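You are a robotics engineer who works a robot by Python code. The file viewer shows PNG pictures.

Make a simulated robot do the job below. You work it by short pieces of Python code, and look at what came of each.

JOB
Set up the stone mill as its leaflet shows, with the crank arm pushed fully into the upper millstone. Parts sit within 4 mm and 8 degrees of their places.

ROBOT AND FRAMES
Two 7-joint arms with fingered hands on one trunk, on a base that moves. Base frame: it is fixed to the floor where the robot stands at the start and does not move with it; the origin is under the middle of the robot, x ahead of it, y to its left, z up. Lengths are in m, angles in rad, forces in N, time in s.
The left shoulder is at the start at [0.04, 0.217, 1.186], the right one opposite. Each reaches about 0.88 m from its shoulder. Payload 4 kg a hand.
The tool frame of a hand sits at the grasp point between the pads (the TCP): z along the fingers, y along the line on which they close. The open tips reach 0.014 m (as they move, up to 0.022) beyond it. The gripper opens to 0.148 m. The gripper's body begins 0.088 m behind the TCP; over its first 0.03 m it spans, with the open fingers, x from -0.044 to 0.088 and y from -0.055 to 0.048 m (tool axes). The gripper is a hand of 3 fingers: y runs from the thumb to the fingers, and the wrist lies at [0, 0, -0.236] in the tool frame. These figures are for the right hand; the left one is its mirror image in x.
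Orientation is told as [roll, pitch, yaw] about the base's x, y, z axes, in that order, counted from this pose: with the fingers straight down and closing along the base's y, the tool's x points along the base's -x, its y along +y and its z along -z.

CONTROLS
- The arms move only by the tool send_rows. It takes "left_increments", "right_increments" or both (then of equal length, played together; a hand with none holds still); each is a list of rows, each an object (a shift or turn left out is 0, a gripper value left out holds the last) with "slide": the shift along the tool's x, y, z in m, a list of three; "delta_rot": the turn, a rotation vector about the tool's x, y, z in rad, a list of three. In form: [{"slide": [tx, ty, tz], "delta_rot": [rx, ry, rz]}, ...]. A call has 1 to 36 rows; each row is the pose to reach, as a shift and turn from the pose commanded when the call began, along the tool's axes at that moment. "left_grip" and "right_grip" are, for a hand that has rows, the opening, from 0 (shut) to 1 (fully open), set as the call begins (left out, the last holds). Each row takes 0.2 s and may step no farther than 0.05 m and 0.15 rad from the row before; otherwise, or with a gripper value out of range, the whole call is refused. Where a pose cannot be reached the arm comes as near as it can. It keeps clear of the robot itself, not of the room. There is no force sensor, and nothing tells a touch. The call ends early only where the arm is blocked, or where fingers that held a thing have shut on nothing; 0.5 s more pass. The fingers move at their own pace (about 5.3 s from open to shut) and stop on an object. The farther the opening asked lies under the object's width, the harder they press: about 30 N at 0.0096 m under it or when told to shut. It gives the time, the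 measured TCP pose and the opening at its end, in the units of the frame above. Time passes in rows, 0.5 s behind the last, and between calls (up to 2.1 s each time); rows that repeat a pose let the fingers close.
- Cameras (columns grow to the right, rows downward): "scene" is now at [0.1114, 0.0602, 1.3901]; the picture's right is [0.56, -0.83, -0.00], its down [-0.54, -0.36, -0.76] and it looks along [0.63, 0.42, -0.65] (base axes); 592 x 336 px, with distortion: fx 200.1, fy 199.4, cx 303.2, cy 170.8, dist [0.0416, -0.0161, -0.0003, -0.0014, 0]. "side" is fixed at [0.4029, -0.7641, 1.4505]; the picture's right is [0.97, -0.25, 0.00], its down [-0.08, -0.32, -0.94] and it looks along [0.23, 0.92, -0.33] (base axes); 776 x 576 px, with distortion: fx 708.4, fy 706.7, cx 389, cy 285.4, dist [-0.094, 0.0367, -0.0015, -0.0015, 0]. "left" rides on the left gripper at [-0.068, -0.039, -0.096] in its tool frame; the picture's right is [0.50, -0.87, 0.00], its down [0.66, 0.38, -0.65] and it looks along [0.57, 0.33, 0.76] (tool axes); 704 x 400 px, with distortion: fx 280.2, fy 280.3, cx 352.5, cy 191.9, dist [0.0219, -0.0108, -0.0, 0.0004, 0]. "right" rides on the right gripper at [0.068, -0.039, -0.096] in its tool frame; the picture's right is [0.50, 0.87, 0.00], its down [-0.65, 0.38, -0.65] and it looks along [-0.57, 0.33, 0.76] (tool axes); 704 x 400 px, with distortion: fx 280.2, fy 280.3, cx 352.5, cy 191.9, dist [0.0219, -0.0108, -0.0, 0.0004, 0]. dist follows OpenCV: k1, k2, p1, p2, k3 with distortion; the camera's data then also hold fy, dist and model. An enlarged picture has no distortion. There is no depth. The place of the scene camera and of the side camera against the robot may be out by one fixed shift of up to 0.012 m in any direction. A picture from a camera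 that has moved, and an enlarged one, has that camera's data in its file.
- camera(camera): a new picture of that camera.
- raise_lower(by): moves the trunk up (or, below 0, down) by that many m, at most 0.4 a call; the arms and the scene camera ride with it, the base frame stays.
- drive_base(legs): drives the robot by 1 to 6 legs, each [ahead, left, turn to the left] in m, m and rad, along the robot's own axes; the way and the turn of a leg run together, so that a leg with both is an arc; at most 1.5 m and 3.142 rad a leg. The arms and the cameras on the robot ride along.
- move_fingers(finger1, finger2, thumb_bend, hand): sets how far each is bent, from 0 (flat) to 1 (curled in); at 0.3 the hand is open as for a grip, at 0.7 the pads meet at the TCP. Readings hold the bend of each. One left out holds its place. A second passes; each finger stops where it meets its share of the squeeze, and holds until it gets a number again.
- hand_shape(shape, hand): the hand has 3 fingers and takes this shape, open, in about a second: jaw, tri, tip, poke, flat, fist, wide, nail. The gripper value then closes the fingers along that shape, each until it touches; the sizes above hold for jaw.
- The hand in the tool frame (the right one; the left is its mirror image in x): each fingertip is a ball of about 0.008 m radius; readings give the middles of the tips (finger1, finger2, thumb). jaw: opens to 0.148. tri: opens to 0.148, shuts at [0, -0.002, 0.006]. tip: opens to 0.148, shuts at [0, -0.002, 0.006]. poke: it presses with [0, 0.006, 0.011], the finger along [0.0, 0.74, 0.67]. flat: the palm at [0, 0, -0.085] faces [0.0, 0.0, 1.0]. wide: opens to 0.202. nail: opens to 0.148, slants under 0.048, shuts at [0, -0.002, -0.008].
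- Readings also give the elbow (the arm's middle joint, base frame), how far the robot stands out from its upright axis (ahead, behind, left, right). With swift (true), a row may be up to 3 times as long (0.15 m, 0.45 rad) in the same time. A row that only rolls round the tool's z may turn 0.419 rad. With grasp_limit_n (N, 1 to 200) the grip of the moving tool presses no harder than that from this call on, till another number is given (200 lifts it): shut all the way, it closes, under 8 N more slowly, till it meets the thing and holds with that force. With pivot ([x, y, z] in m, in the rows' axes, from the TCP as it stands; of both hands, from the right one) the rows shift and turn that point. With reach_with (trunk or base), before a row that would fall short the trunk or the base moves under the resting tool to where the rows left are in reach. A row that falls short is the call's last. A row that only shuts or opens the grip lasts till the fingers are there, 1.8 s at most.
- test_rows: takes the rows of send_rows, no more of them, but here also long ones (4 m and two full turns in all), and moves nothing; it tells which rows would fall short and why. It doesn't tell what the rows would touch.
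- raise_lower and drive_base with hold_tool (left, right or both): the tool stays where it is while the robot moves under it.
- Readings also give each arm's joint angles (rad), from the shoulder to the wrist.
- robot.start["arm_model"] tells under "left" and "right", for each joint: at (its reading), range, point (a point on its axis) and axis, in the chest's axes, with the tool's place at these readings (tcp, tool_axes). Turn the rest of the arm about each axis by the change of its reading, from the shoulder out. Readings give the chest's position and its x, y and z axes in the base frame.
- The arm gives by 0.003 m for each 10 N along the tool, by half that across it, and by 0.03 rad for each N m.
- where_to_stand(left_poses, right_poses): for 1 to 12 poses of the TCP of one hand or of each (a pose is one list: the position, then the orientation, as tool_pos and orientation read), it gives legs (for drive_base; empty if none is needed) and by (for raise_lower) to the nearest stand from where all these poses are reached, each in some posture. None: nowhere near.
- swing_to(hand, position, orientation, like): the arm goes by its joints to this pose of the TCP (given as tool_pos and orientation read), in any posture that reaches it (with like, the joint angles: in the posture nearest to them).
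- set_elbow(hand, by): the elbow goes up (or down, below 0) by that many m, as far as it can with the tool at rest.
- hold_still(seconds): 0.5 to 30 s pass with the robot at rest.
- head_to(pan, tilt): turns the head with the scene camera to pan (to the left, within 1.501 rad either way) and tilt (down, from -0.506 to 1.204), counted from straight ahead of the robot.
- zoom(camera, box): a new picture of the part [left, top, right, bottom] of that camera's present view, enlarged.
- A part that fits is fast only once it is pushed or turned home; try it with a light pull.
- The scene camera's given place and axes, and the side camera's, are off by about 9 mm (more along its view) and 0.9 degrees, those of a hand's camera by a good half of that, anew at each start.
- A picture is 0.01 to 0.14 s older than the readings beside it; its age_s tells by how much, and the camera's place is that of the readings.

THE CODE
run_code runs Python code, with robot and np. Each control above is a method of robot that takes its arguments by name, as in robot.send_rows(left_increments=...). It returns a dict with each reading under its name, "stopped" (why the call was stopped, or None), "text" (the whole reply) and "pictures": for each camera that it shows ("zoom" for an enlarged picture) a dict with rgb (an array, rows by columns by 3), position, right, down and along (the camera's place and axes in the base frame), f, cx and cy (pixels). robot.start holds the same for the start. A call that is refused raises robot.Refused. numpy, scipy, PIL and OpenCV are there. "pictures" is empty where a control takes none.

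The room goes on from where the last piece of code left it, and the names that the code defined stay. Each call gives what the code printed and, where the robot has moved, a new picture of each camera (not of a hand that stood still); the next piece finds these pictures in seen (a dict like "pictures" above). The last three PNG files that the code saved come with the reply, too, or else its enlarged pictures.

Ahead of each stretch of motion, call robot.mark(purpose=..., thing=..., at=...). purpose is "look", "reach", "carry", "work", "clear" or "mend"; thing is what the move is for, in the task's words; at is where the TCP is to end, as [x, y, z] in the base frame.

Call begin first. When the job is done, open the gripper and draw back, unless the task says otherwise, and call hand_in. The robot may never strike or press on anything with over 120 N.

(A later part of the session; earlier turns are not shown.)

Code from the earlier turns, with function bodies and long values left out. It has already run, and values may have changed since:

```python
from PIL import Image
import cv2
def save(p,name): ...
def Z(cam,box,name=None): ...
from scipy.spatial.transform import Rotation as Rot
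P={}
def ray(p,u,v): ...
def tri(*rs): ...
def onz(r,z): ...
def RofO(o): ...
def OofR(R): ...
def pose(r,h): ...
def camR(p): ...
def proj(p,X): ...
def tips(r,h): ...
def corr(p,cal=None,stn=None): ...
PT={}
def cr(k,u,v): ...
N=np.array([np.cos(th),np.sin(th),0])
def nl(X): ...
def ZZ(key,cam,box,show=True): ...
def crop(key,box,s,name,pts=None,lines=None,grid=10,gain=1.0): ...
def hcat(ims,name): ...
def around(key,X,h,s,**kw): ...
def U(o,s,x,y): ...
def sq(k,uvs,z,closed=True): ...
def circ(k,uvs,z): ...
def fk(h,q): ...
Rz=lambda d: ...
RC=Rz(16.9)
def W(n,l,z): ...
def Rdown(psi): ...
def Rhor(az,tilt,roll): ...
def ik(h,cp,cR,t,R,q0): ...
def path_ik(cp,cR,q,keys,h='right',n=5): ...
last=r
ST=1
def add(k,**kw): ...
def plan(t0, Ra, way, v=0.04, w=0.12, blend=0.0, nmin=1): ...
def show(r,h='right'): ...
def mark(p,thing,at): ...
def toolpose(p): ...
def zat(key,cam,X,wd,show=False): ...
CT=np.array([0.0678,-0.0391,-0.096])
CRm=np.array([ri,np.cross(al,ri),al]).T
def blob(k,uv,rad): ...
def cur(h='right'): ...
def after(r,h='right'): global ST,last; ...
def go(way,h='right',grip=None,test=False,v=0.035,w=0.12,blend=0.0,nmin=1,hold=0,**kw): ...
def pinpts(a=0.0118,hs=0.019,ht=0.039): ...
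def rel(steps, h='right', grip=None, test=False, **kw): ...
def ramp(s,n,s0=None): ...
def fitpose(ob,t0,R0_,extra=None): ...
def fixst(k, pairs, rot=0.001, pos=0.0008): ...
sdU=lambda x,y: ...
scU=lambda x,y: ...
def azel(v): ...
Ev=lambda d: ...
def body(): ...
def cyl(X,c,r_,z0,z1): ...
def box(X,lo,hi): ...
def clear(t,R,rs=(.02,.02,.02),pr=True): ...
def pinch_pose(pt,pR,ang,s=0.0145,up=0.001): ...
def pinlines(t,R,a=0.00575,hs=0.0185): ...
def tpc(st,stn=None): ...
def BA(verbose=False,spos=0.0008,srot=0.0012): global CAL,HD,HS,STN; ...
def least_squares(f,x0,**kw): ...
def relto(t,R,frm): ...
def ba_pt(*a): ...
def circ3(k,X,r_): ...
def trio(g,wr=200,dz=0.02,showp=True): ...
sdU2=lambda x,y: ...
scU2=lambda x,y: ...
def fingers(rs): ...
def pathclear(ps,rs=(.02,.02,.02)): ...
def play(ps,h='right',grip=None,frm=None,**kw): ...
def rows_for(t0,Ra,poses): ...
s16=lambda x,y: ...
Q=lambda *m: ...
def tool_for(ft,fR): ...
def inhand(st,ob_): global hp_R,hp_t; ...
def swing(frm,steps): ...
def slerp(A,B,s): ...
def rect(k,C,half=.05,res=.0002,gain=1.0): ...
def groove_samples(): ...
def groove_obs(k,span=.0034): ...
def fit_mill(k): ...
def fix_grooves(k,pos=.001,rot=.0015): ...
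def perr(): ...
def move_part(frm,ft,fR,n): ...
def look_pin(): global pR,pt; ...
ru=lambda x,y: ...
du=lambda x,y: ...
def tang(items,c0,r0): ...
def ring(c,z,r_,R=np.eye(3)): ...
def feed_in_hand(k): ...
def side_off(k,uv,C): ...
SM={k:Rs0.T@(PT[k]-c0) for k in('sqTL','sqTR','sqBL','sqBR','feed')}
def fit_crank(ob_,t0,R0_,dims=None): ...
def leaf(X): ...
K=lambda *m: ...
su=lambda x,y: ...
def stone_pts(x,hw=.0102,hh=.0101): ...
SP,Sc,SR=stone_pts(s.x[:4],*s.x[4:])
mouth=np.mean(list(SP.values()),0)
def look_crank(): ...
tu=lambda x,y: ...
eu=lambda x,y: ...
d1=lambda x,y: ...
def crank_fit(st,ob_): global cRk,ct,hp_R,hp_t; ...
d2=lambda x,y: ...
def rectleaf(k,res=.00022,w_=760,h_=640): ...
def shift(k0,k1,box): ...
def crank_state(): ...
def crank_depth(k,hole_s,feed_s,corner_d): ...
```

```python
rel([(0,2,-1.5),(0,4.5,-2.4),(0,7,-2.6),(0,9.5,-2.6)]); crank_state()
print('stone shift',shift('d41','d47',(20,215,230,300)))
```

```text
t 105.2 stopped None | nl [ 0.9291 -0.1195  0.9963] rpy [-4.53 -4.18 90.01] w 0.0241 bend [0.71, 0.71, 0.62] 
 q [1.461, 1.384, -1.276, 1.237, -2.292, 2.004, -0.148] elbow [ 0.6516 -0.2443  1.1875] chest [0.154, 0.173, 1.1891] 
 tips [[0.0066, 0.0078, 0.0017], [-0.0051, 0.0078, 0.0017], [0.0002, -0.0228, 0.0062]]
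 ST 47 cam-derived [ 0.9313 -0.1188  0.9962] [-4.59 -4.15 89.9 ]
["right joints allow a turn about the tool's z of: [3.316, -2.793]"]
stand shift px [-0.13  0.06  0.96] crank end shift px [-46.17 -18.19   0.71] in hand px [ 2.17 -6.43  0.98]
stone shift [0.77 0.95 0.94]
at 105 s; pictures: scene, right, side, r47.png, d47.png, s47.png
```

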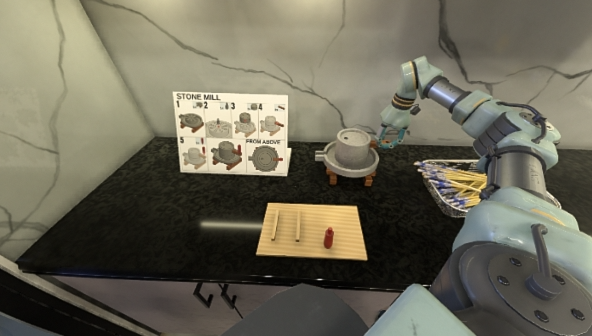

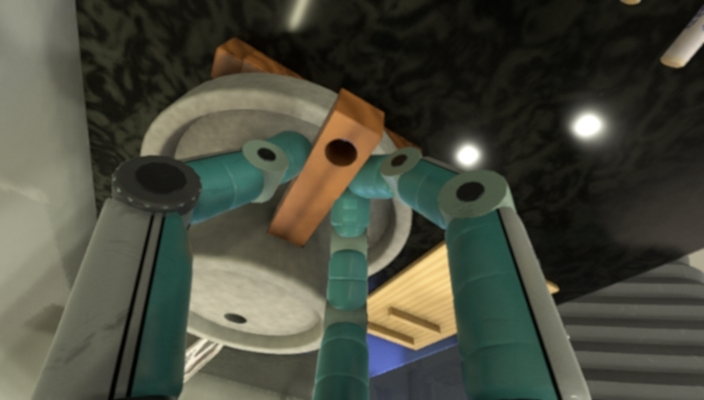

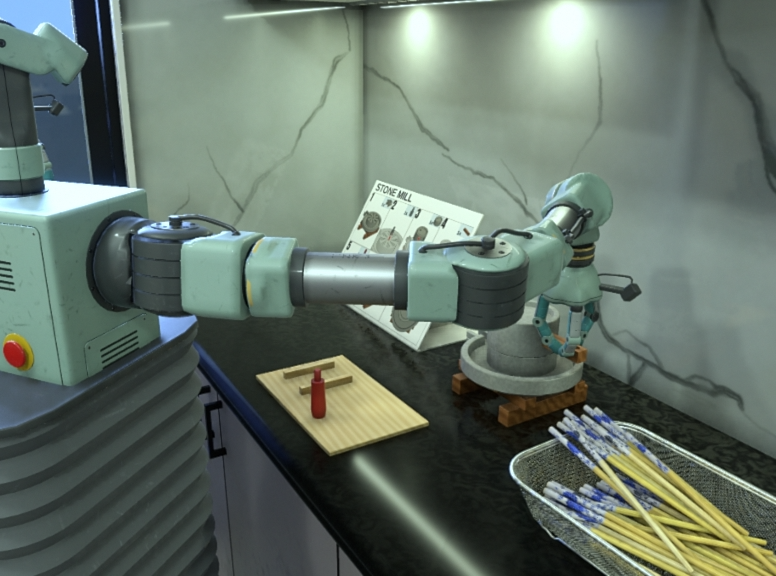

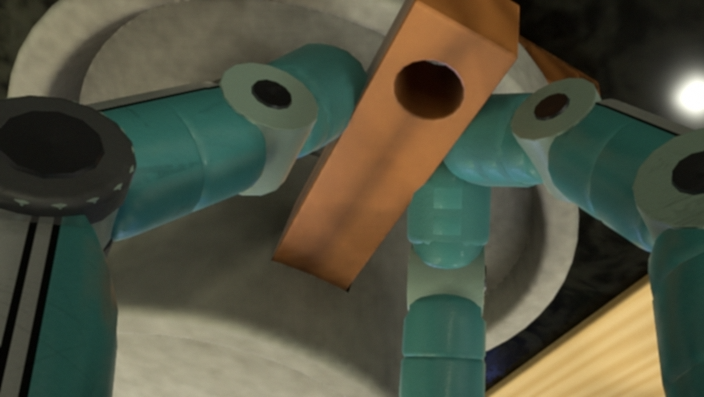

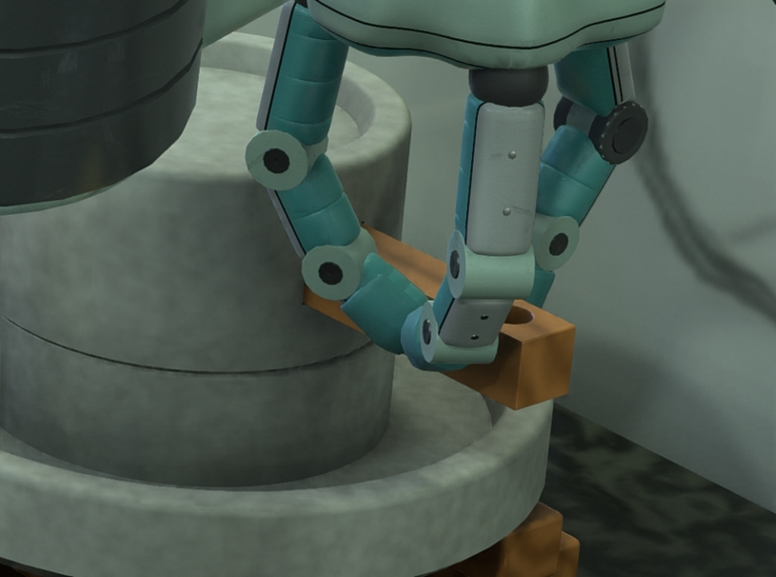

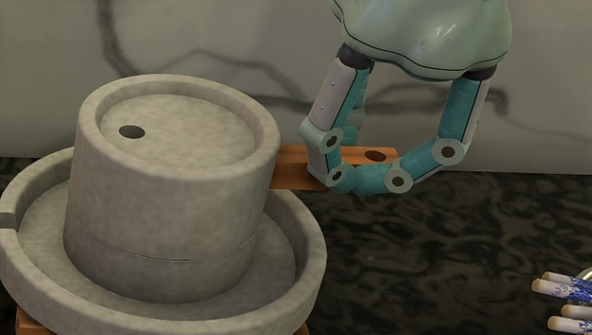

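```python
mark('clear','crank arm',cur()[0]+W(-.01,-.01,.05))
rel([(-0.3,-3,0),(-1,-3.5,0),(-1.2,-4,0),(-1.2,-4,0),(-1.2,-4,0),(-1.2,-4,0)],grip=0.29); crank_state()
```

```text
t 107.0 stopped None | nl [ 0.9296 -0.1182  0.9954] rpy [-4.41 -4.35 90.3 ] w 0.0428 bend [0.59, 0.59, 0.59] 
 q [1.457, 1.389, -1.274, 1.241, -2.281, 1.997, -0.154] elbow [ 0.6537 -0.2422  1.1895] chest [0.1547, 0.1742, 1.1892] 
 tips [[0.0254, 0.0137, 0.005], [-0.0248, 0.0156, 0.0045], [0.0, -0.0295, 0.0065]]
 ST 48 cam-derived [ 0.9293 -0.1196  0.9948] [-4.43 -4.28 90.4 ]
["right joints allow a turn about the tool's z of: [3.316, -2.793]"]
stand shift px [-0.1   0.09  0.96] crank end shift px [ -7.84 -22.18   0.69] in hand px [ -2.58 -22.35   0.97]
at 107 s; pictures: scene, right, side, r48.png, d48.png, s48.png
```

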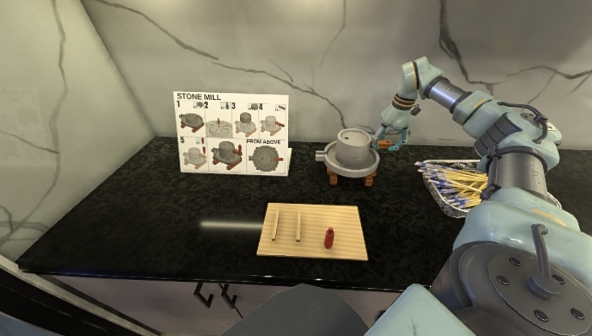

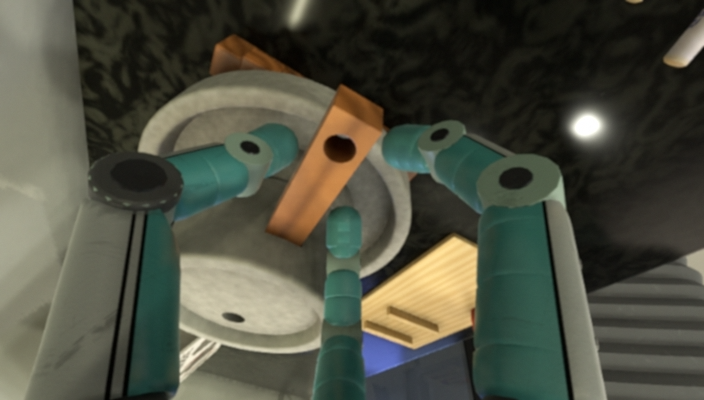

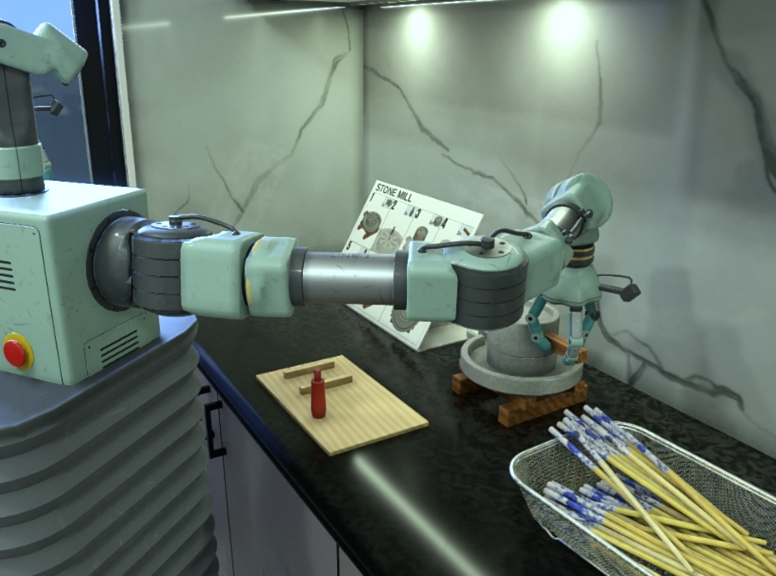

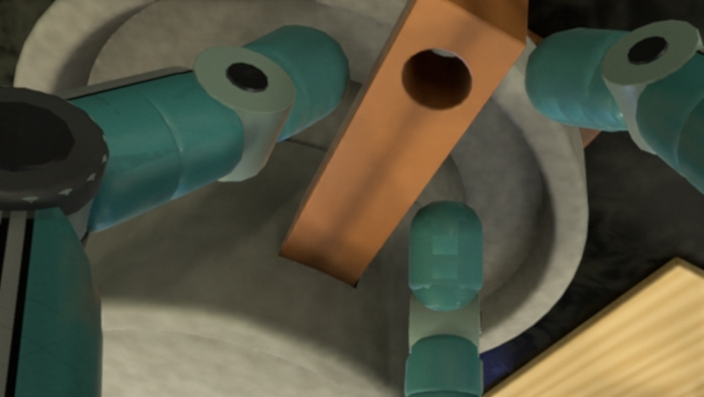

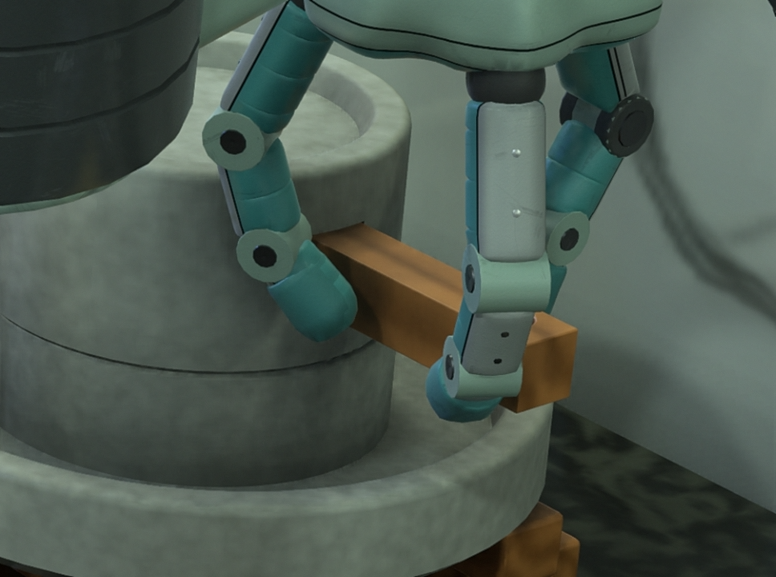

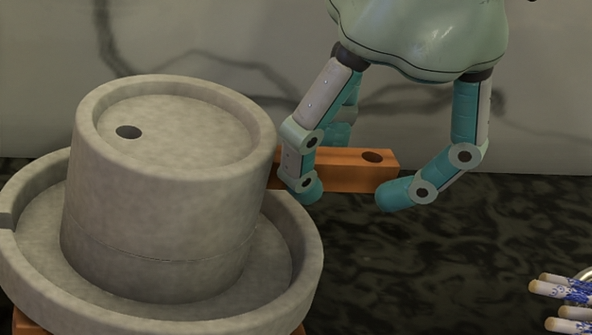

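```python
hT=PT['hTop'].copy(); print(nl(hT))
def prof(k,uv):
    o,d_=cr(k,*uv); s=((hT-o)[:2]@d_[:2])/(d_[:2]@d_[:2]); X=o+s*d_; return np.round([np.linalg.norm((X-hT)[:2])*1000,(X[2]-.866)*1000],1)
print([prof('sd1',uv) for uv in((278,265),(304.5,265),(267,289),(316.5,289),(266.5,385),(323,385),(270,415),(320,415))])
tl,Rl=pose(last,'left'); print(nl(tl),np.degrees(OofR(RC.T@Rl)),last['left_joint angles'])
for psi in(38,-20):
    print(robot.test_rows(left_increments=rows_for(tl,Rl,plan(tl,Rl,[(hT+[0,0,.08],Rdown(psi)),(hT-[0,0,.025],Rdown(psi))],v=.04)))['text'])
print(robot.where_to_stand(left_poses=[[*(hT-[0,0,.025]),0,0,0.3]],right_poses=[[*W(.939,-.135,1.07),0,0,1.9]])['text'])
ql=np.array(last['left_joint angles']); qr=np.array(last['right_joint angles']); cp=np.array(last['chest position']); cR=np.array(last['chest axes']).T
for dl in(-.12,-.18):
    c2=cp+W(0,dl,0); M=c2+cR@[.5,0,-.04]; print(dl,nl(M)); u=cR[:,1]
    RL=Rot.from_rotvec(cR[:,0]*-np.pi/2).as_matrix()@Rdown(20); RR=Rot.from_rotvec(cR[:,0]*np.pi/2).as_matrix()@Rdown(90); print(azel(RL[:,2]),azel(RR[:,2]))
    path_ik(c2,cR,ql,[('over',hT+[0,0,.06],Rdown(20)),('pick',hT-[0,0,.025],Rdown(20)),('up',hT+[0,0,.04],Rdown(20)),('pass',M+u*.02,RL)],h='left',n=5)
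    path_ik(c2,cR,qr,[('pre',M-u*.1,RR),('pass',M-u*.02,RR),('ins',W(.939,-.135,1.07),Rdown(90)),('in',W(.939,-.135,1.05),Rdown(90))],n=6)
```

```text
[0.5989 0.085  0.9517]
[array([ 5.9, 78.2]), array([ 5.9, 77.7]), array([11.1, 66.6]), array([11. , 65.6]), array([12.6, 18.4]), array([12.9, 17.2]), array([11.4,  3. ]), array([11.2,  1.8])]
[0.2382 0.6382 1.2169] [-0.1146  0.1719 38.1612] [-0.19, 2.175, 0.579, 1.85, -1.609, 2.082, -1.717]
left hand would fall short: row 9, 10, 11, 12, 13, 14, 15, 16, 17, 18, 19, 20, 21, 22 (row 9: joint 2 at its end (1 is at the shoulder); short by 0.037 m and 0.0 rad; no clear posture reaches the last pose from here; it does with the base -0.071 m ahead and -0.071 to the left; it does with the tool turned by [-0.157, -0.209, 0.0] rad about the base axes; with reach_with the robot looks for a place from which the rows are in reach)
left fingertips at the last pose, as now bent (base frame): [[0.554, 0.338, 0.922], [0.473, 0.222, 0.922], [0.614, 0.21, 0.922]]
left hand would fall short: row 9, 10, 11, 12, 13, 14, 15, 16, 17, 18, 19, 20, 21, 22 (row 9: joint 2 at its end (1 is at the shoulder); short by 0.037 m and 0.052 rad; no clear posture reaches the last pose from here; it does with the base -0.071 m ahead and -0.071 to the left; it does with the tool turned by [-0.192, -0.175, 0.0] rad about the base axes; with reach_with the robot looks for a place from which the rows are in reach)
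left fingertips at the last pose, as now bent (base frame): [[0.62, 0.294, 0.922], [0.479, 0.301, 0.922], [0.543, 0.175, 0.922]]
legs: [[-0.15, -0.225, 0.0], [0.0, 0.0, 0.262]]
by: 0.0
-0.12 [0.5917 0.3106 1.1478]
[-51.7   0. ] [128.   0.]
over       [-1.12  2.54  1.32  2.29 -1.62  1.05 -0.54] 0.2493 0.2493 [0.21 0.52 1.32]
pick       [-1.12  2.54  1.14  2.33 -1.71  0.9  -0.47] 0.2692 0.2692 [0.21 0.52 1.32]
up         [-1.12  2.54  1.27  2.3  -1.64  1.01 -0.52] 0.253 0.2655 [0.21 0.52 1.32]
pass       [-1.12  2.52  0.7   1.73  0.61  1.06 -2.97] 0.0043 0.1684 [0.2  0.52 1.3 ]
pre        [ 1.    0.82 -0.79  1.67 -0.93  1.14  0.79] 0.0 0.0 [ 0.7  -0.2   1.06]
pass       [ 1.11  0.72 -1.    1.73 -0.87  0.88  0.88] 0.0 0.0 [ 0.71 -0.16  1.08]
ins        [ 1.99  1.06 -1.9   1.05 -2.15  2.11 -0.1 ] 0.0 0.0 [ 0.7  -0.27  1.26]
in         [ 1.97  1.08 -1.92  1.07 -2.1   2.04 -0.05] 0.0 0.0 [ 0.7  -0.28  1.26]
-0.18 [0.5917 0.2506 1.1478]
[-51.7   0. ] [128.   0.]
over       [-1.12  2.54  1.29  2.22 -1.64  1.11 -0.64] 0.2139 0.2139 [0.21 0.46 1.32]
pick       [-1.12  2.54  1.1   2.27 -1.71  0.94 -0.56] 0.2341 0.2341 [0.21 0.46 1.32]
up         [-1.12  2.54  1.24  2.23 -1.65  1.07 -0.62] 0.2176 0.2303 [0.21 0.46 1.32]
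pass       [-1.12  2.52  0.7   1.73  0.61  1.06 -2.97] 0.0043 0.1412 [0.2  0.46 1.3 ]
pre        [ 1.    0.82 -0.79  1.67 -0.93  1.14  0.79] 0.0 0.0 [ 0.7  -0.26  1.06]
pass       [ 1.11  0.72 -1.    1.73 -0.87  0.88  0.88] 0.0 0.0 [ 0.71 -0.22  1.08]
ins        [ 1.98  0.94 -1.94  1.01 -2.05  2.05  0.01] 0.0 0.0 [ 0.71 -0.29  1.27]
in         [ 1.96  0.95 -1.97  1.04 -1.99  1.98  0.06] 0.0 0.0 [ 0.71 -0.29  1.27]
at 107 s; pictures: scene, side
```

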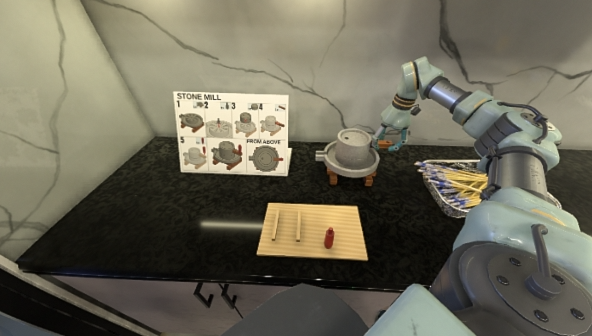

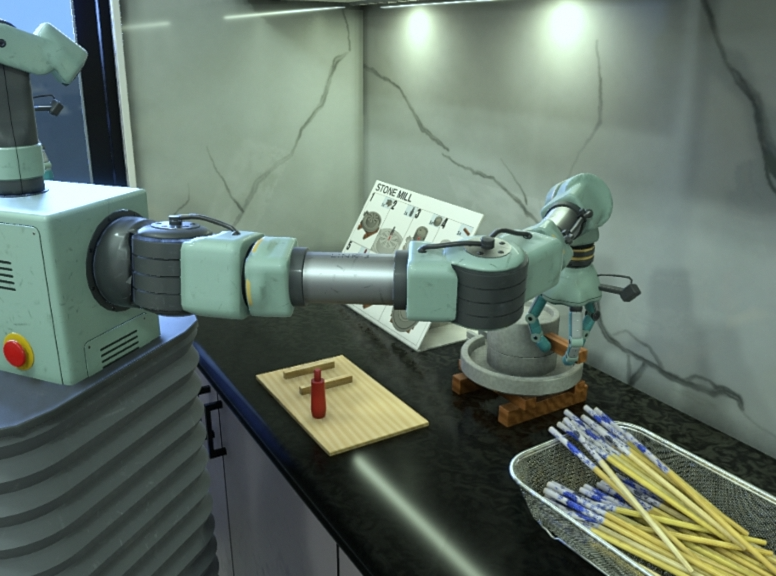

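```python
for dl in(-.14,-.18):
    c2=cp+W(0,dl,0); M=c2+cR@[.5,-.03,-.04]; u=cR[:,1]; print('dl',dl)
    for psi in(-60,):
        qg,e,el=ik('left',c2,cR,hT+[0,0,.05],Rdown(psi),np.array([1.7,.1,-1.7,1.4,-2.0,1.9,-1.]))
        print(psi,qg.round(2),e,el)
        for s in np.linspace(0,1,6):
            t,R,pts=fk('left',ql+(qg-ql)*s); print('   ',nl(c2+cR@t).round(2),azel(cR@R[:,2]),nl(c2+cR@pts[3]).round(2))
        RL=Rot.from_rotvec(cR[:,0]*-np.pi/2).as_matrix()@Rdown(psi)
        path_ik(c2,cR,qg,[('pick',hT-[0,0,.025],Rdown(psi)),('up',hT+[0,0,.04],Rdown(psi)),('pass',M+u*.02,RL)],h='left',n=5)
```

```text
dl -0.14
-60 [ 1.81 -0.2  -1.68  1.5  -1.85  1.71 -2.13] 3.3760016567532525e-05 [0.4275 0.3031 1.2702]
    [0.24 0.5  1.22] [ 44.5 -89.9] [-0.03  0.44  1.4 ]
    [0.19 0.55 1.12] [-35.6 -65. ] [-0.11  0.47  1.25]
    [0.31 0.51 1.02] [-47.9 -44.5] [-0.04  0.5   1.1 ]
    [0.48 0.37 1.  ] [-67.4 -38.7] [0.15 0.51 1.06]
    [0.58 0.19 1.02] [-87.6 -54.9] [0.33 0.45 1.14]
    [0.6  0.08 1.  ] [-23.1 -90. ] [0.43 0.3  1.27]
pick       [ 1.79 -0.25 -1.9   1.51 -1.73  1.43 -2.02] 0.0 0.0 [0.44 0.29 1.25]
up         [ 1.97 -0.24 -1.9   1.51 -1.54  1.42 -2.09] 0.0 0.0 [0.42 0.28 1.32]
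pass       [ 1.07  0.64 -0.93  1.74 -1.01  0.87 -2.96] 0.0 0.0 [0.19 0.5  1.06]
dl -0.18
-60 [ 1.81 -0.12 -1.7   1.53 -1.85  1.71 -2.19] 3.400739296787505e-05 [0.4144 0.292  1.2712]
    [0.24 0.46 1.22] [ 44.5 -89.9] [-0.03  0.4   1.4 ]
    [0.19 0.51 1.12] [-35.4 -66.1] [-0.11  0.43  1.25]
    [0.3  0.47 1.02] [-47.5 -46.4] [-0.05  0.46  1.11]
    [0.46 0.35 1.  ] [-66.1 -40.6] [0.13 0.48 1.07]
    [0.57 0.18 1.02] [-85.7 -56. ] [0.31 0.42 1.14]
    [0.6  0.08 1.  ] [-16.6 -90. ] [0.41 0.29 1.27]
pick       [ 1.78 -0.16 -1.91  1.54 -1.74  1.43 -2.08] 0.0 0.0 [0.42 0.28 1.25]
up         [ 1.96 -0.16 -1.91  1.54 -1.56  1.43 -2.15] 0.0 0.0 [0.41 0.27 1.32]
pass       [ 1.07  0.65 -0.94  1.74 -1.    0.86 -2.97] 0.0 0.0 [0.19 0.46 1.06]
at 107 s; pictures: none, as the robot has not moved
```

```python
def play2(psl,psr,fl=None,fr=None,gl=None,gr=None,test=False,**kw):
    n=max(len(psl),len(psr)); psl=psl+[psl[-1]]*(n-len(psl)); psr=psr+[psr[-1]]*(n-len(psr))
    a_={'left_increments':rows_for(*(fl or cur('left')),psl),'right_increments':rows_for(*(fr or cur()),psr)}; tx=robot.test_rows(**a_)['text']
    if test or 'every row is in reach' not in tx: print('NOT RUN:',n,tx); return None
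    if gl is not None: a_['left_grip']=gl
    if gr is not None: a_['right_grip']=gr
    r=after(robot.send_rows(**a_,**kw)); show(r,'left'); return r
frm=cur(); fl=cur('left')
ps=plan(*frm,[(frm[0]+W(0,-.008,.03),frm[1]),(frm[0]+W(-.05,0,.085),Rdown(90))],v=.022,blend=.7); pathclear(ps,(.03,)*3)
if play2([fl],ps,fl=fl,fr=frm,gl=0.31):
    zat('d49','side',mouth+W(0,-.04,0),129,1); zat('s49','scene',mouth+W(0,-.02,0),98,1); zat('r49','right',mouth+W(0,-.05,0),200,1)
    mark('reach','handle',hT-[0,0,.025])
    d_=cR.T@W(0,-.17,0); r=after(robot.drive_base(legs=[[float(d_[0]),float(d_[1]),0.0]])); print(r['robot x, y, heading'],nl(np.r_[r['robot x, y, heading'][:2],0]),r['left_width'])
```

```text
{'basin': ((39.9, 21), 0), 'lower': ((37.7, 20), 0), 'upper': ((7.3, 22), 0)}
t 109.7 stopped None | nl [ 0.8784 -0.1173  1.0808] rpy [-0.11  0.06 90.07] w 0.0428 bend [0.59, 0.59, 0.59] 
 q [1.787, 1.391, -1.396, 1.367, -2.642, 2.559, -0.394] elbow [ 0.651  -0.2466  1.2144] chest [0.1545, 0.1742, 1.1892] 
 tips [[0.0253, 0.0144, 0.0057], [-0.0248, 0.0156, 0.0045], [0.0004, -0.0289, 0.0055]]
 ST 49 cam-derived [ 0.8796 -0.1168  1.0817] [ 0.03  0.14 90.11]
["left joints allow a turn about the tool's z of: [1.222, -4.712]", "right joints allow a turn about the tool's z of: [3.491, -2.793]"]
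t 109.7 stopped None | nl [0.2368 0.6398 1.2181] rpy [-0.11  0.17 38.16] w 0.0464 bend [0.58, 0.58, 0.58] 
 q [-0.185, 2.175, 0.578, 1.85, -1.609, 2.087, -1.723] elbow [-0.0382  0.585   1.4055] chest [0.1545, 0.1742, 1.1892] 
 tips [[-0.0257, 0.0148, 0.0056], [0.0257, 0.014, 0.0052], [-0.0001, -0.0311, 0.0065]]
t 112.1 stopped None | nl [ 0.8827 -0.2824  1.0812] rpy [ 0.17  0.   90.3 ] w 0.0428 bend [0.59, 0.59, 0.59] 
 q [1.787, 1.391, -1.396, 1.367, -2.642, 2.559, -0.394] elbow [ 0.6504 -0.4144  1.2155] chest [0.2059, 0.0122, 1.1897] 
 tips [[0.0253, 0.0144, 0.0057], [-0.0248, 0.0156, 0.0045], [0.0004, -0.0289, 0.0055]]
 ST 50 cam-derived [ 0.8827 -0.2821  1.0816] [-0.04  0.15 90.32]
[0.2023, 0.011, 0.966] [ 0.1968 -0.0483  0.    ] 0.0465
at 112 s; pictures: scene, right, left, side, d49.png, s49.png, r49.png
```

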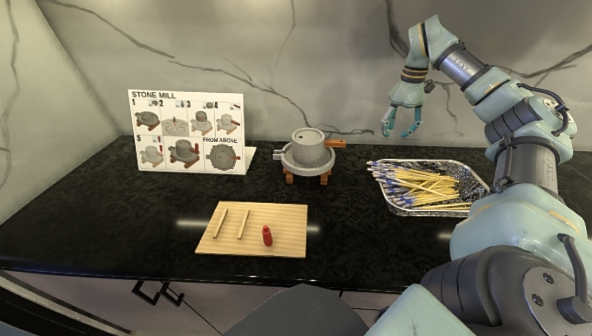

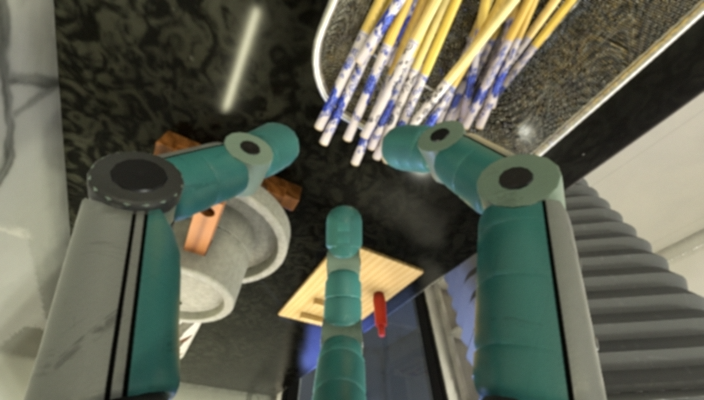

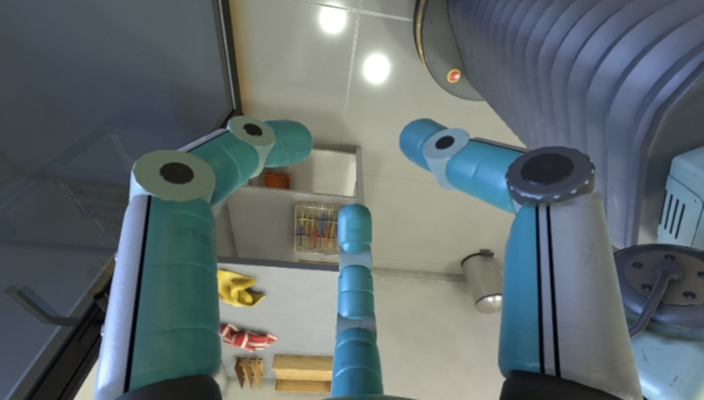

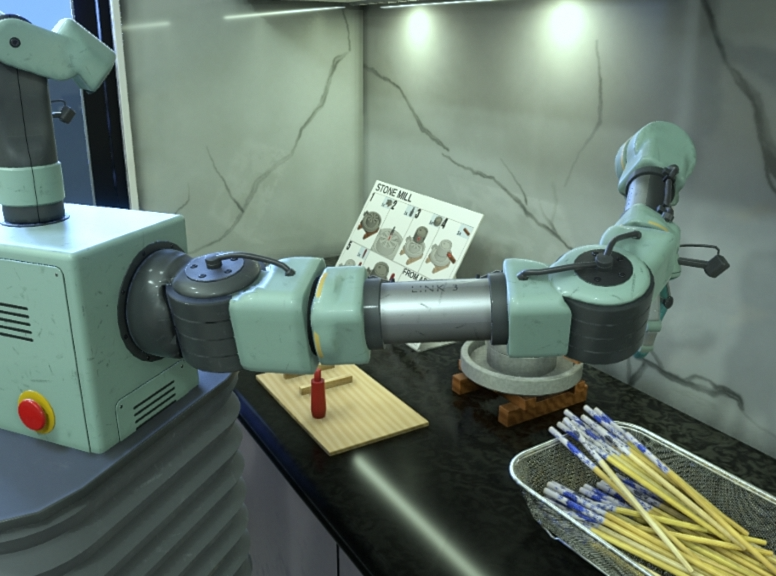

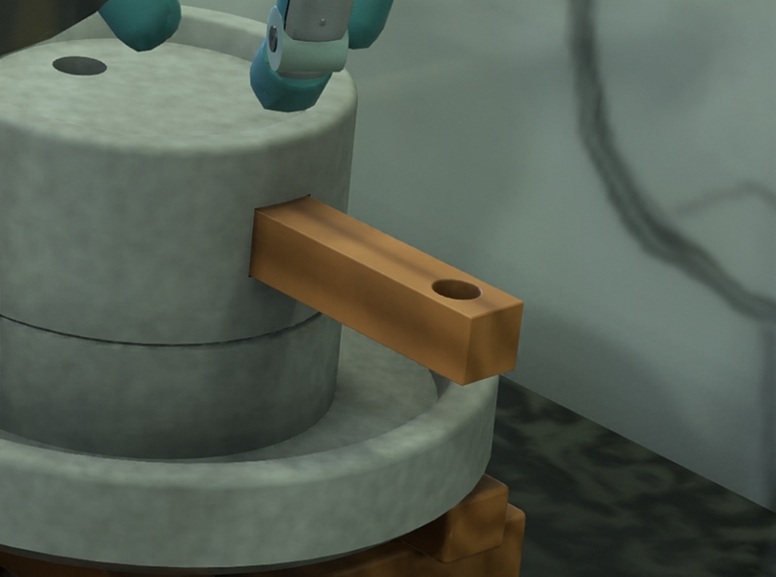

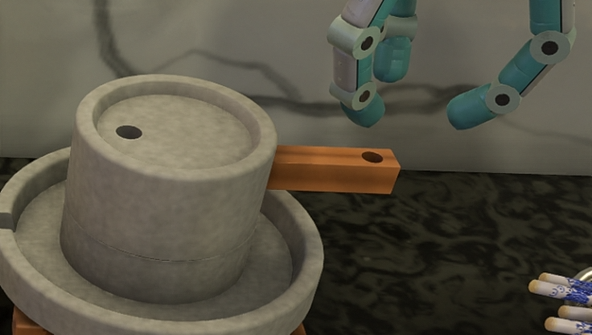

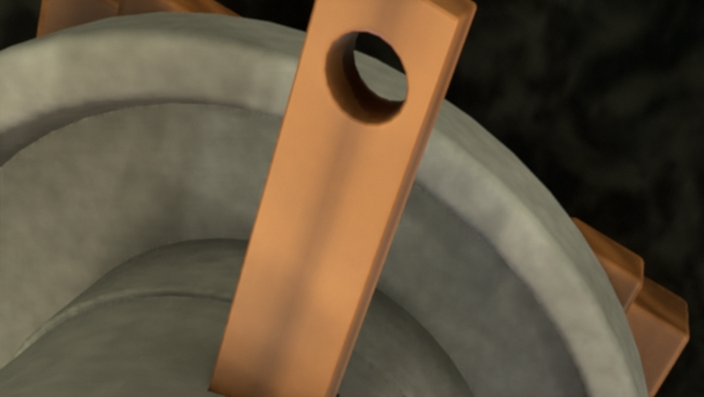

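```python
zat('s50','scene',mouth+W(0,-.02,0),98,0); zat('s50h','scene',hT,98,0)
fixst('s49',[('s49',Sc+SR@SM['feed'],(128.5,132))])
KH,e=tri(cr('d49',456,289.5),cr('s49',372.5,157.5),cr('r49',367,77.5)); print(nl(KH),e,nl(KH-Sc)*1000)
cp=np.array(last['chest position']); cR=np.array(last['chest axes']).T; ql=np.array(last['left_joint angles'])
RLp=Rdown(0); tLo=hT+[0,0,.085]
qg,e,el=ik('left',cp,cR,tLo,RLp,np.array([1.85,-.1,-1.7,1.5,-1.85,1.75,-1.15])); print(qg.round(2),e,el)
pth=[fk('left',ql+(qg-ql)*s) for s in np.linspace(0,1,21)]; pth=[(cp+cR@t,cR@R@np.diag([-1,1,1])) for t,R,_ in pth]; pathclear(pth,(.031,)*3); print(np.array([nl(t) for t,R in pth[::2]]).round(2))
r=robot.swing_to(hand='left',position=[float(v) for v in tLo],orientation=[float(v) for v in OofR(RLp)],like=[float(v) for v in qg]); after(r,'left')
def trioL(g,wr=250,showp=True):
    k=ST; zat(f'l{k}','left',g,wr,showp);zat(f'd{k}','side',g,129,showp);zat(f's{k}','scene',g,98,showp)
trioL(hT,wr=704)
```

```text
('scene', 49) shift nl mm [0.1942 0.0337 0.3044] res [-0.  -0.2]
[ 0.9394 -0.1359  0.9977] [0.0002, 0.0006, 0.0006] [   1.042  -123.5969   38.5281]
[ 1.89 -0.14 -1.68  1.51 -1.77  1.73 -1.16] 4.355622398084143e-06 [0.4122 0.2909 1.2999]
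{}
[[0.23 0.47 1.22]
 [0.2  0.5  1.19]
 [0.19 0.51 1.13]
 [0.23 0.51 1.08]
 [0.3  0.48 1.04]
 [0.39 0.43 1.03]
 [0.47 0.35 1.03]
 [0.53 0.27 1.05]
 [0.57 0.18 1.06]
 [0.59 0.12 1.05]
 [0.6  0.08 1.04]]
Traceback (most recent call last):
  File "code97", line 9, in <module>
    r=robot.swing_to(hand='left',position=[float(v) for v in tLo],orientation=[float(v) for v in OofR(RLp)],like=[float(v) for v in qg]); after(r,'left')
Refused: it found no way there; nothing moved
at 112 s; pictures: scene, side, 571_zoom.png, 573_zoom.png
```

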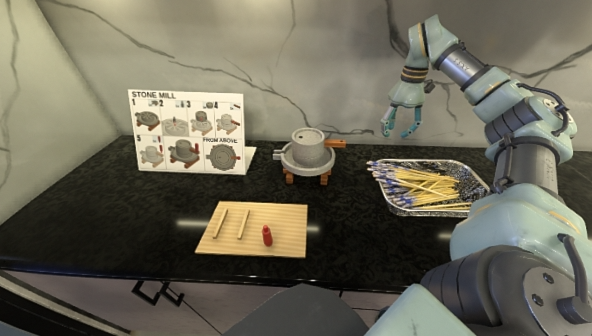

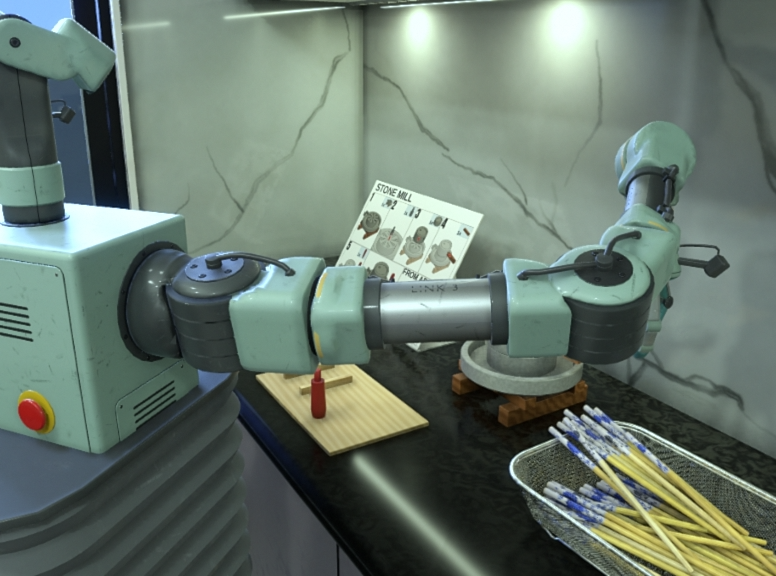

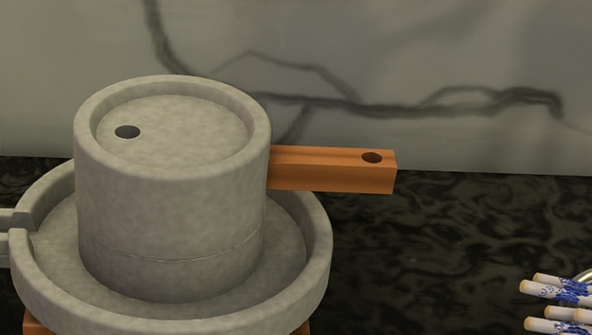

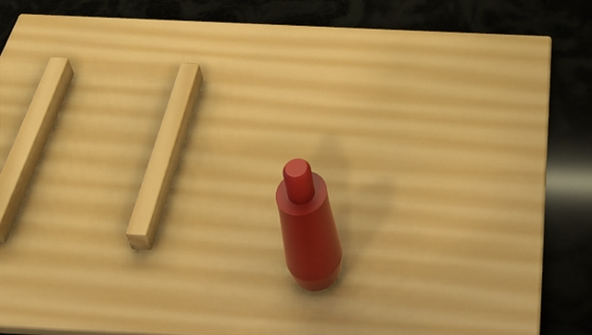

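```python
fl=cur('left')
for way in ([(tLo,RLp)],[(tLo,RLp),(hT-[0,0,.025],RLp)],[(W(.35,.45,1.05),Rdown(25)),(tLo,RLp)],[(W(.42,.3,1.12),Rdown(20))]):
    print(robot.test_rows(left_increments=rows_for(*fl,plan(*fl,way,v=.035,blend=1)))['text'].split('\n')[0],'\n')
```

```text
left hand would fall short: row 10, 11, 12, 13, 14, 15, 16, 17, 18 (row 10: joint 1, 2 at its end (1 is at the shoulder); short by 0.031 m and 0.052 rad; another posture of the arm reaches the last pose; with reach_with the robot looks for a place from which the rows are in reach) 

left hand would fall short: row 10, 11, 12, 13, 14, 15, 16, 17, 18, 19, 20, 21 (row 10: joint 2 at its end (1 is at the shoulder); short by 0.031 m and 0.035 rad; another posture of the arm reaches the last pose; with reach_with the robot looks for a place from which the rows are in reach) 

left hand would fall short: row 13, 14, 15, 16, 17, 18, 19, 20, 21 (row 13: joint 1, 2 at its end (1 is at the shoulder); short by 0.034 m and 0.035 rad; another posture of the arm reaches the last pose; with reach_with the robot looks for a place from which the rows are in reach) 

every row is in reach
at 112 s; pictures: scene, side
```

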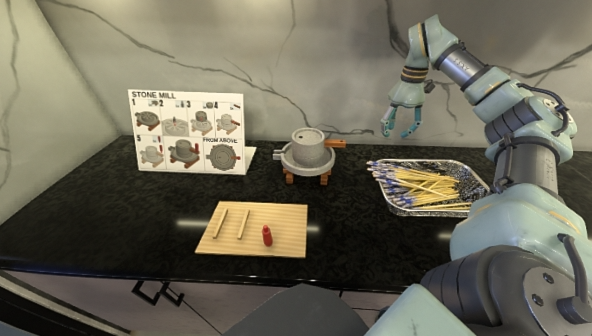

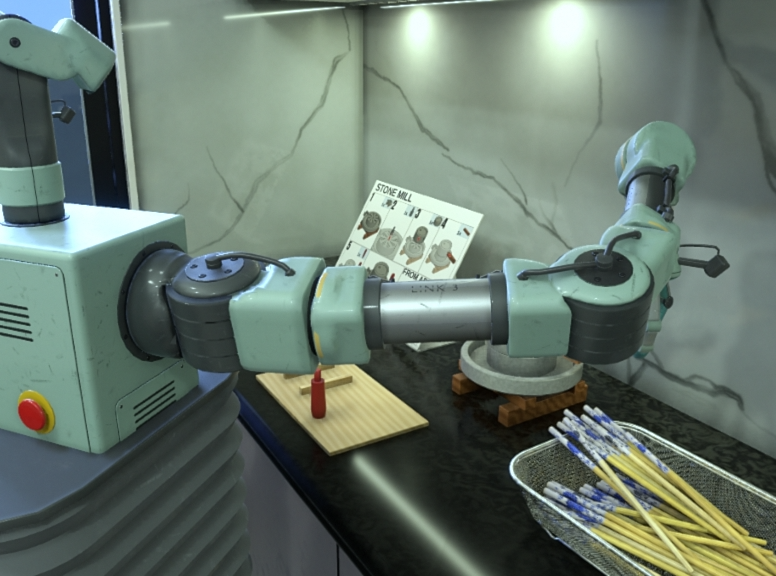

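```python
done=False
for s in(.9,.8,.7,.6,.5):
    q=ql+(qg-ql)*s; t,R,_=fk('left',q); t=cp+cR@t; R=cR@R
    try:
        r=robot.swing_to(hand='left',position=[float(v) for v in t],orientation=[float(v) for v in OofR(R)],like=[float(v) for v in q]); print(s,q.round(2)); after(r,'left'); done=True; break
    except robot.Refused as ex_: print(s,ex_)
if done:
    fl=cur('left'); ps=plan(*fl,[(tLo+[0,0,.01],RLp),(hT+[0,0,.04],RLp)],v=.03,blend=1)
    print(robot.test_rows(left_increments=rows_for(*fl,ps+[(hT-[0,0,.025],RLp)]))['text'])
```

```text
0.9 it found no way there; nothing moved
0.8 it found no way there; nothing moved
0.7 [ 1.27  0.56 -1.01  1.61 -1.72  1.84 -1.33]
t 116.3 stopped None | nl [0.5342 0.2684 1.0468] rpy [-45.55   8.08  21.66] w 0.0465 bend [0.58, 0.58, 0.58] 
 q [1.274, 0.56, -1.009, 1.637, -1.719, 1.826, -1.304] elbow [0.2322 0.4731 1.1095] chest [0.2072, 0.0132, 1.1884] 
 tips [[-0.0257, 0.0148, 0.0056], [0.026, 0.0161, 0.0058], [-0.0001, -0.0311, 0.0065]]
 ST 51 cam-derived [ 0.8839 -0.2842  1.0811] [-0.   -0.02 90.25]
every row is in reach
left fingertips at the last pose, as now bent (base frame): [[0.569, 0.277, 0.923], [0.519, 0.262, 0.922], [0.558, 0.225, 0.921]]
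at 116 s; pictures: scene, left, side
```

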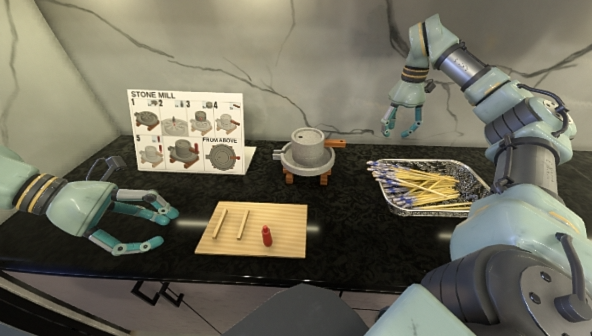

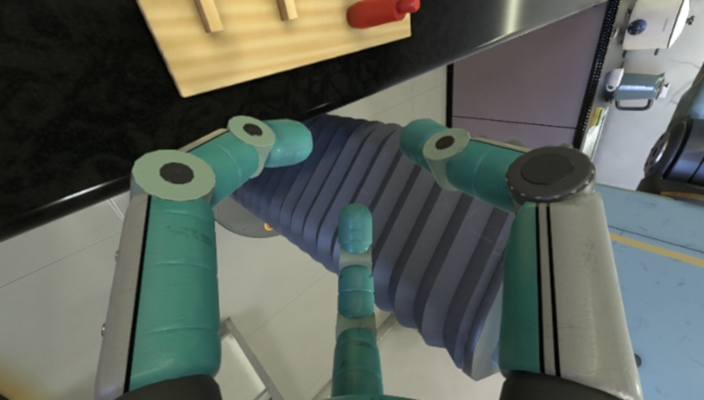

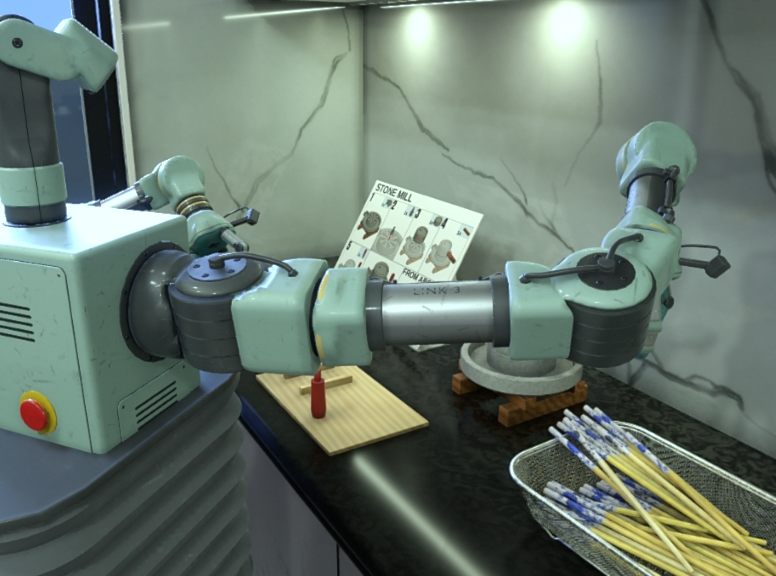

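```python
ZZ('l51','left',[150,0,470,182],0); ZZ('l51b','left',[130,90,600,357],0); ZZ('s51','scene',[70,180,200,265],0)
MX=np.diag([-1.,1,1]); CTL=MX@CT; CRL=MX@CRm@MX
def toolposeL(p):
    R=camR(p)@CRL.T; return np.array(p['position'])-R@CTL,R
def cur(h='right'):
    p=robot.camera(camera=h)['pictures'][h]; return toolpose(p) if h=='right' else toolposeL(p)
TPL={51:cur('left')}; fl=TPL[51]; print(nl(fl[0]),np.degrees(OofR(RC.T@fl[1])))
ps=plan(*fl,[(tLo,RLp),(hT+[0,0,.015],RLp)],v=.03,blend=1.2); pathclear([(t,R@MX) for t,R in ps],(.031,)*3)
if play(ps,h='left',frm=fl,grasp_limit_n=12):
    TPL[ST]=cur('left'); print(nl(TPL[ST][0])); trioL(hT,wr=400,showp=False); save(P['l51'],'a.png'); save(P['l52'],'b.png'); hcat([Image.fromarray(P[k]['rgb']) for k in('s51','s52')],'c.png')
```

```text
[0.5325 0.2672 1.0466] [-45.5351   8.0232  21.6161]
{'handle': ((11.3, 19), 11)}
t 119.4 stopped None | nl [0.6002 0.0851 0.967 ] rpy [-0.29 -0.23  0.06] w 0.0465 bend [0.58, 0.58, 0.58] 
 q [1.606, -0.131, -1.564, 1.559, -2.154, 1.904, -1.161] elbow [0.4226 0.3071 1.2038] chest [0.2089, 0.0116, 1.1892] 
 tips [[-0.0257, 0.0148, 0.0056], [0.026, 0.0161, 0.0058], [-0.0001, -0.0311, 0.0065]]
 ST 52 cam-derived [ 0.884  -0.2846  1.0809] [ 0.   -0.03 90.24]
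["left joints allow a turn about the tool's z of: [1.92, -4.538]"]
[0.5992 0.0842 0.9669]
Traceback (most recent call last):
  File "code100", line 11, in <module>
    TPL[ST]=cur('left'); print(nl(TPL[ST][0])); trioL(hT,wr=400,showp=False); save(P['l51'],'a.png'); save(P['l52'],'b.png'); hcat([Image.fromarray(P[k]['rgb']) for k in('s51','s52')],'c.png')
                                                ^^^^^
NameError: name 'trioL' is not defined
at 119 s; pictures: scene, left, side, 587_zoom.png, 588_zoom.png, 589_zoom.png
```

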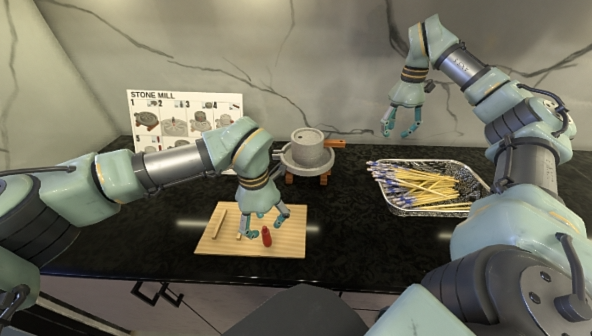

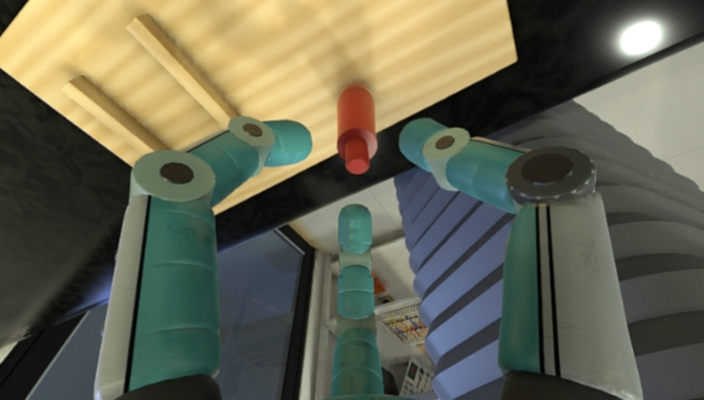

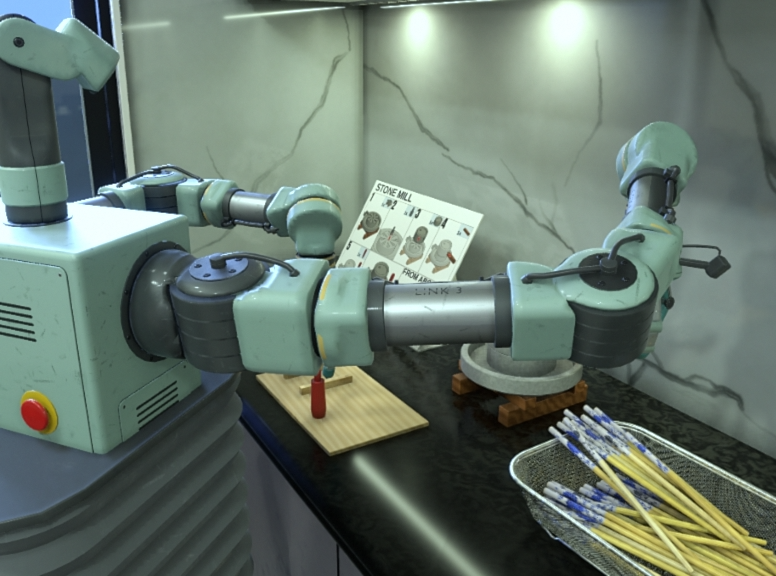

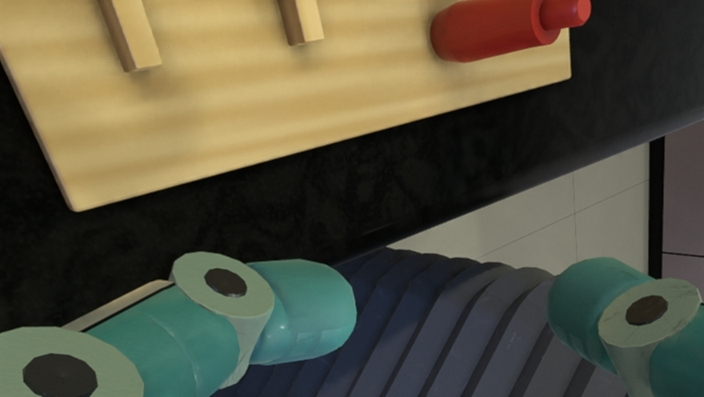

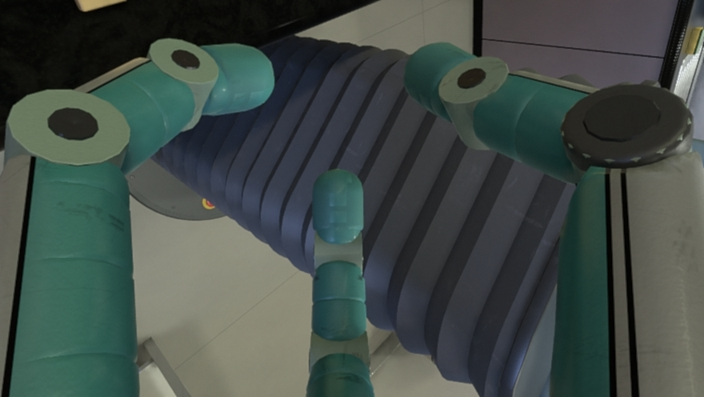

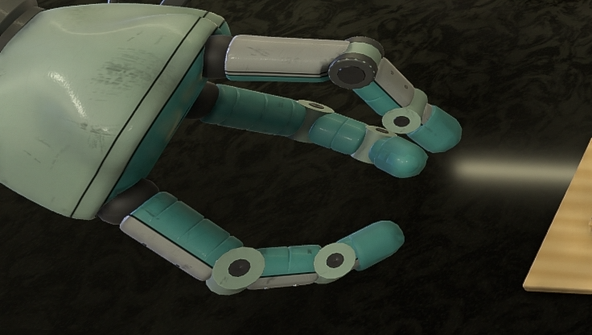

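```python
tl,Rl=cur('left'); print(nl(tl), np.round(RC.T@Rl,3))
print({k:v for k,v in last.items() if k not in('pictures','text')})
```

```text
[0.5992 0.0842 0.9669] [[-1.    -0.002  0.005]
 [-0.002  1.    -0.007]
 [-0.005 -0.007 -1.   ]]
{'stopped': None, 'time': 119.4, 'left_tool_pos': [0.5495, 0.2559, 0.967], 'left_orientation': [-0.005, -0.004, 0.296], 'left_width': 0.0465, 'left_shape': 'jaw', 'left_bend': [0.58, 0.58, 0.58], 'left_fingertips': [[-0.0257, 0.0148, 0.0056], [0.026, 0.0161, 0.0058], [-0.0001, -0.0311, 0.0065]], 'left_joint angles': [1.606, -0.131, -1.564, 1.559, -2.154, 1.904, -1.161], 'left_elbow': [0.3151, 0.4167, 1.2038], 'right_tool_pos': [0.9268, -0.0142, 1.0805], 'right_orientation': [0.003, 0.0, 1.871], 'right_width': 0.0428, 'right_shape': 'jaw', 'right_bend': [0.59, 0.59, 0.59], 'right_fingertips': [[0.0253, 0.0144, 0.0057], [-0.0248, 0.0156, 0.0045], [0.0004, -0.0289, 0.0055]], 'right_joint angles': [1.759, 1.393, -1.358, 1.381, -2.667, 2.581, -0.403], 'right_elbow': [0.7465, -0.2067, 1.2135], "left joints allow a turn about the tool's z of": [1.92, -4.538], 'trunk travel left (down, up)': [-0.361, 0.145], 'robot x, y, heading': [0.2023, 0.011, 0.966], 'stands out': [0.476, 0.276, 0.276, 0.718], 'chest position': [0.2089, 0.0116, 1.1892], 'chest axes': [[0.5693, 0.8221, -0.0039], [-0.8221, 0.5693, 0.0031], [0.0047, 0.0014, 1.0]], 'head pan, tilt': [-0.62, 0.7]}
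at 119 s; pictures: none, as the robot has not moved
```

```python
print(nl(hT))
p=robot.camera(camera='left')['pictures']['left']; 
from PIL import Image
Image.fromarray(p['rgb']).save('l.png')
zat('s52h','scene',hT+[0,0,-0.02],120,True); zat('d52h','side',hT+[0,0,-0.02],160,True)
```

```text
[0.5989 0.085  0.9517]
at 119 s; pictures: l.png, s52h.png, d52h.png
```

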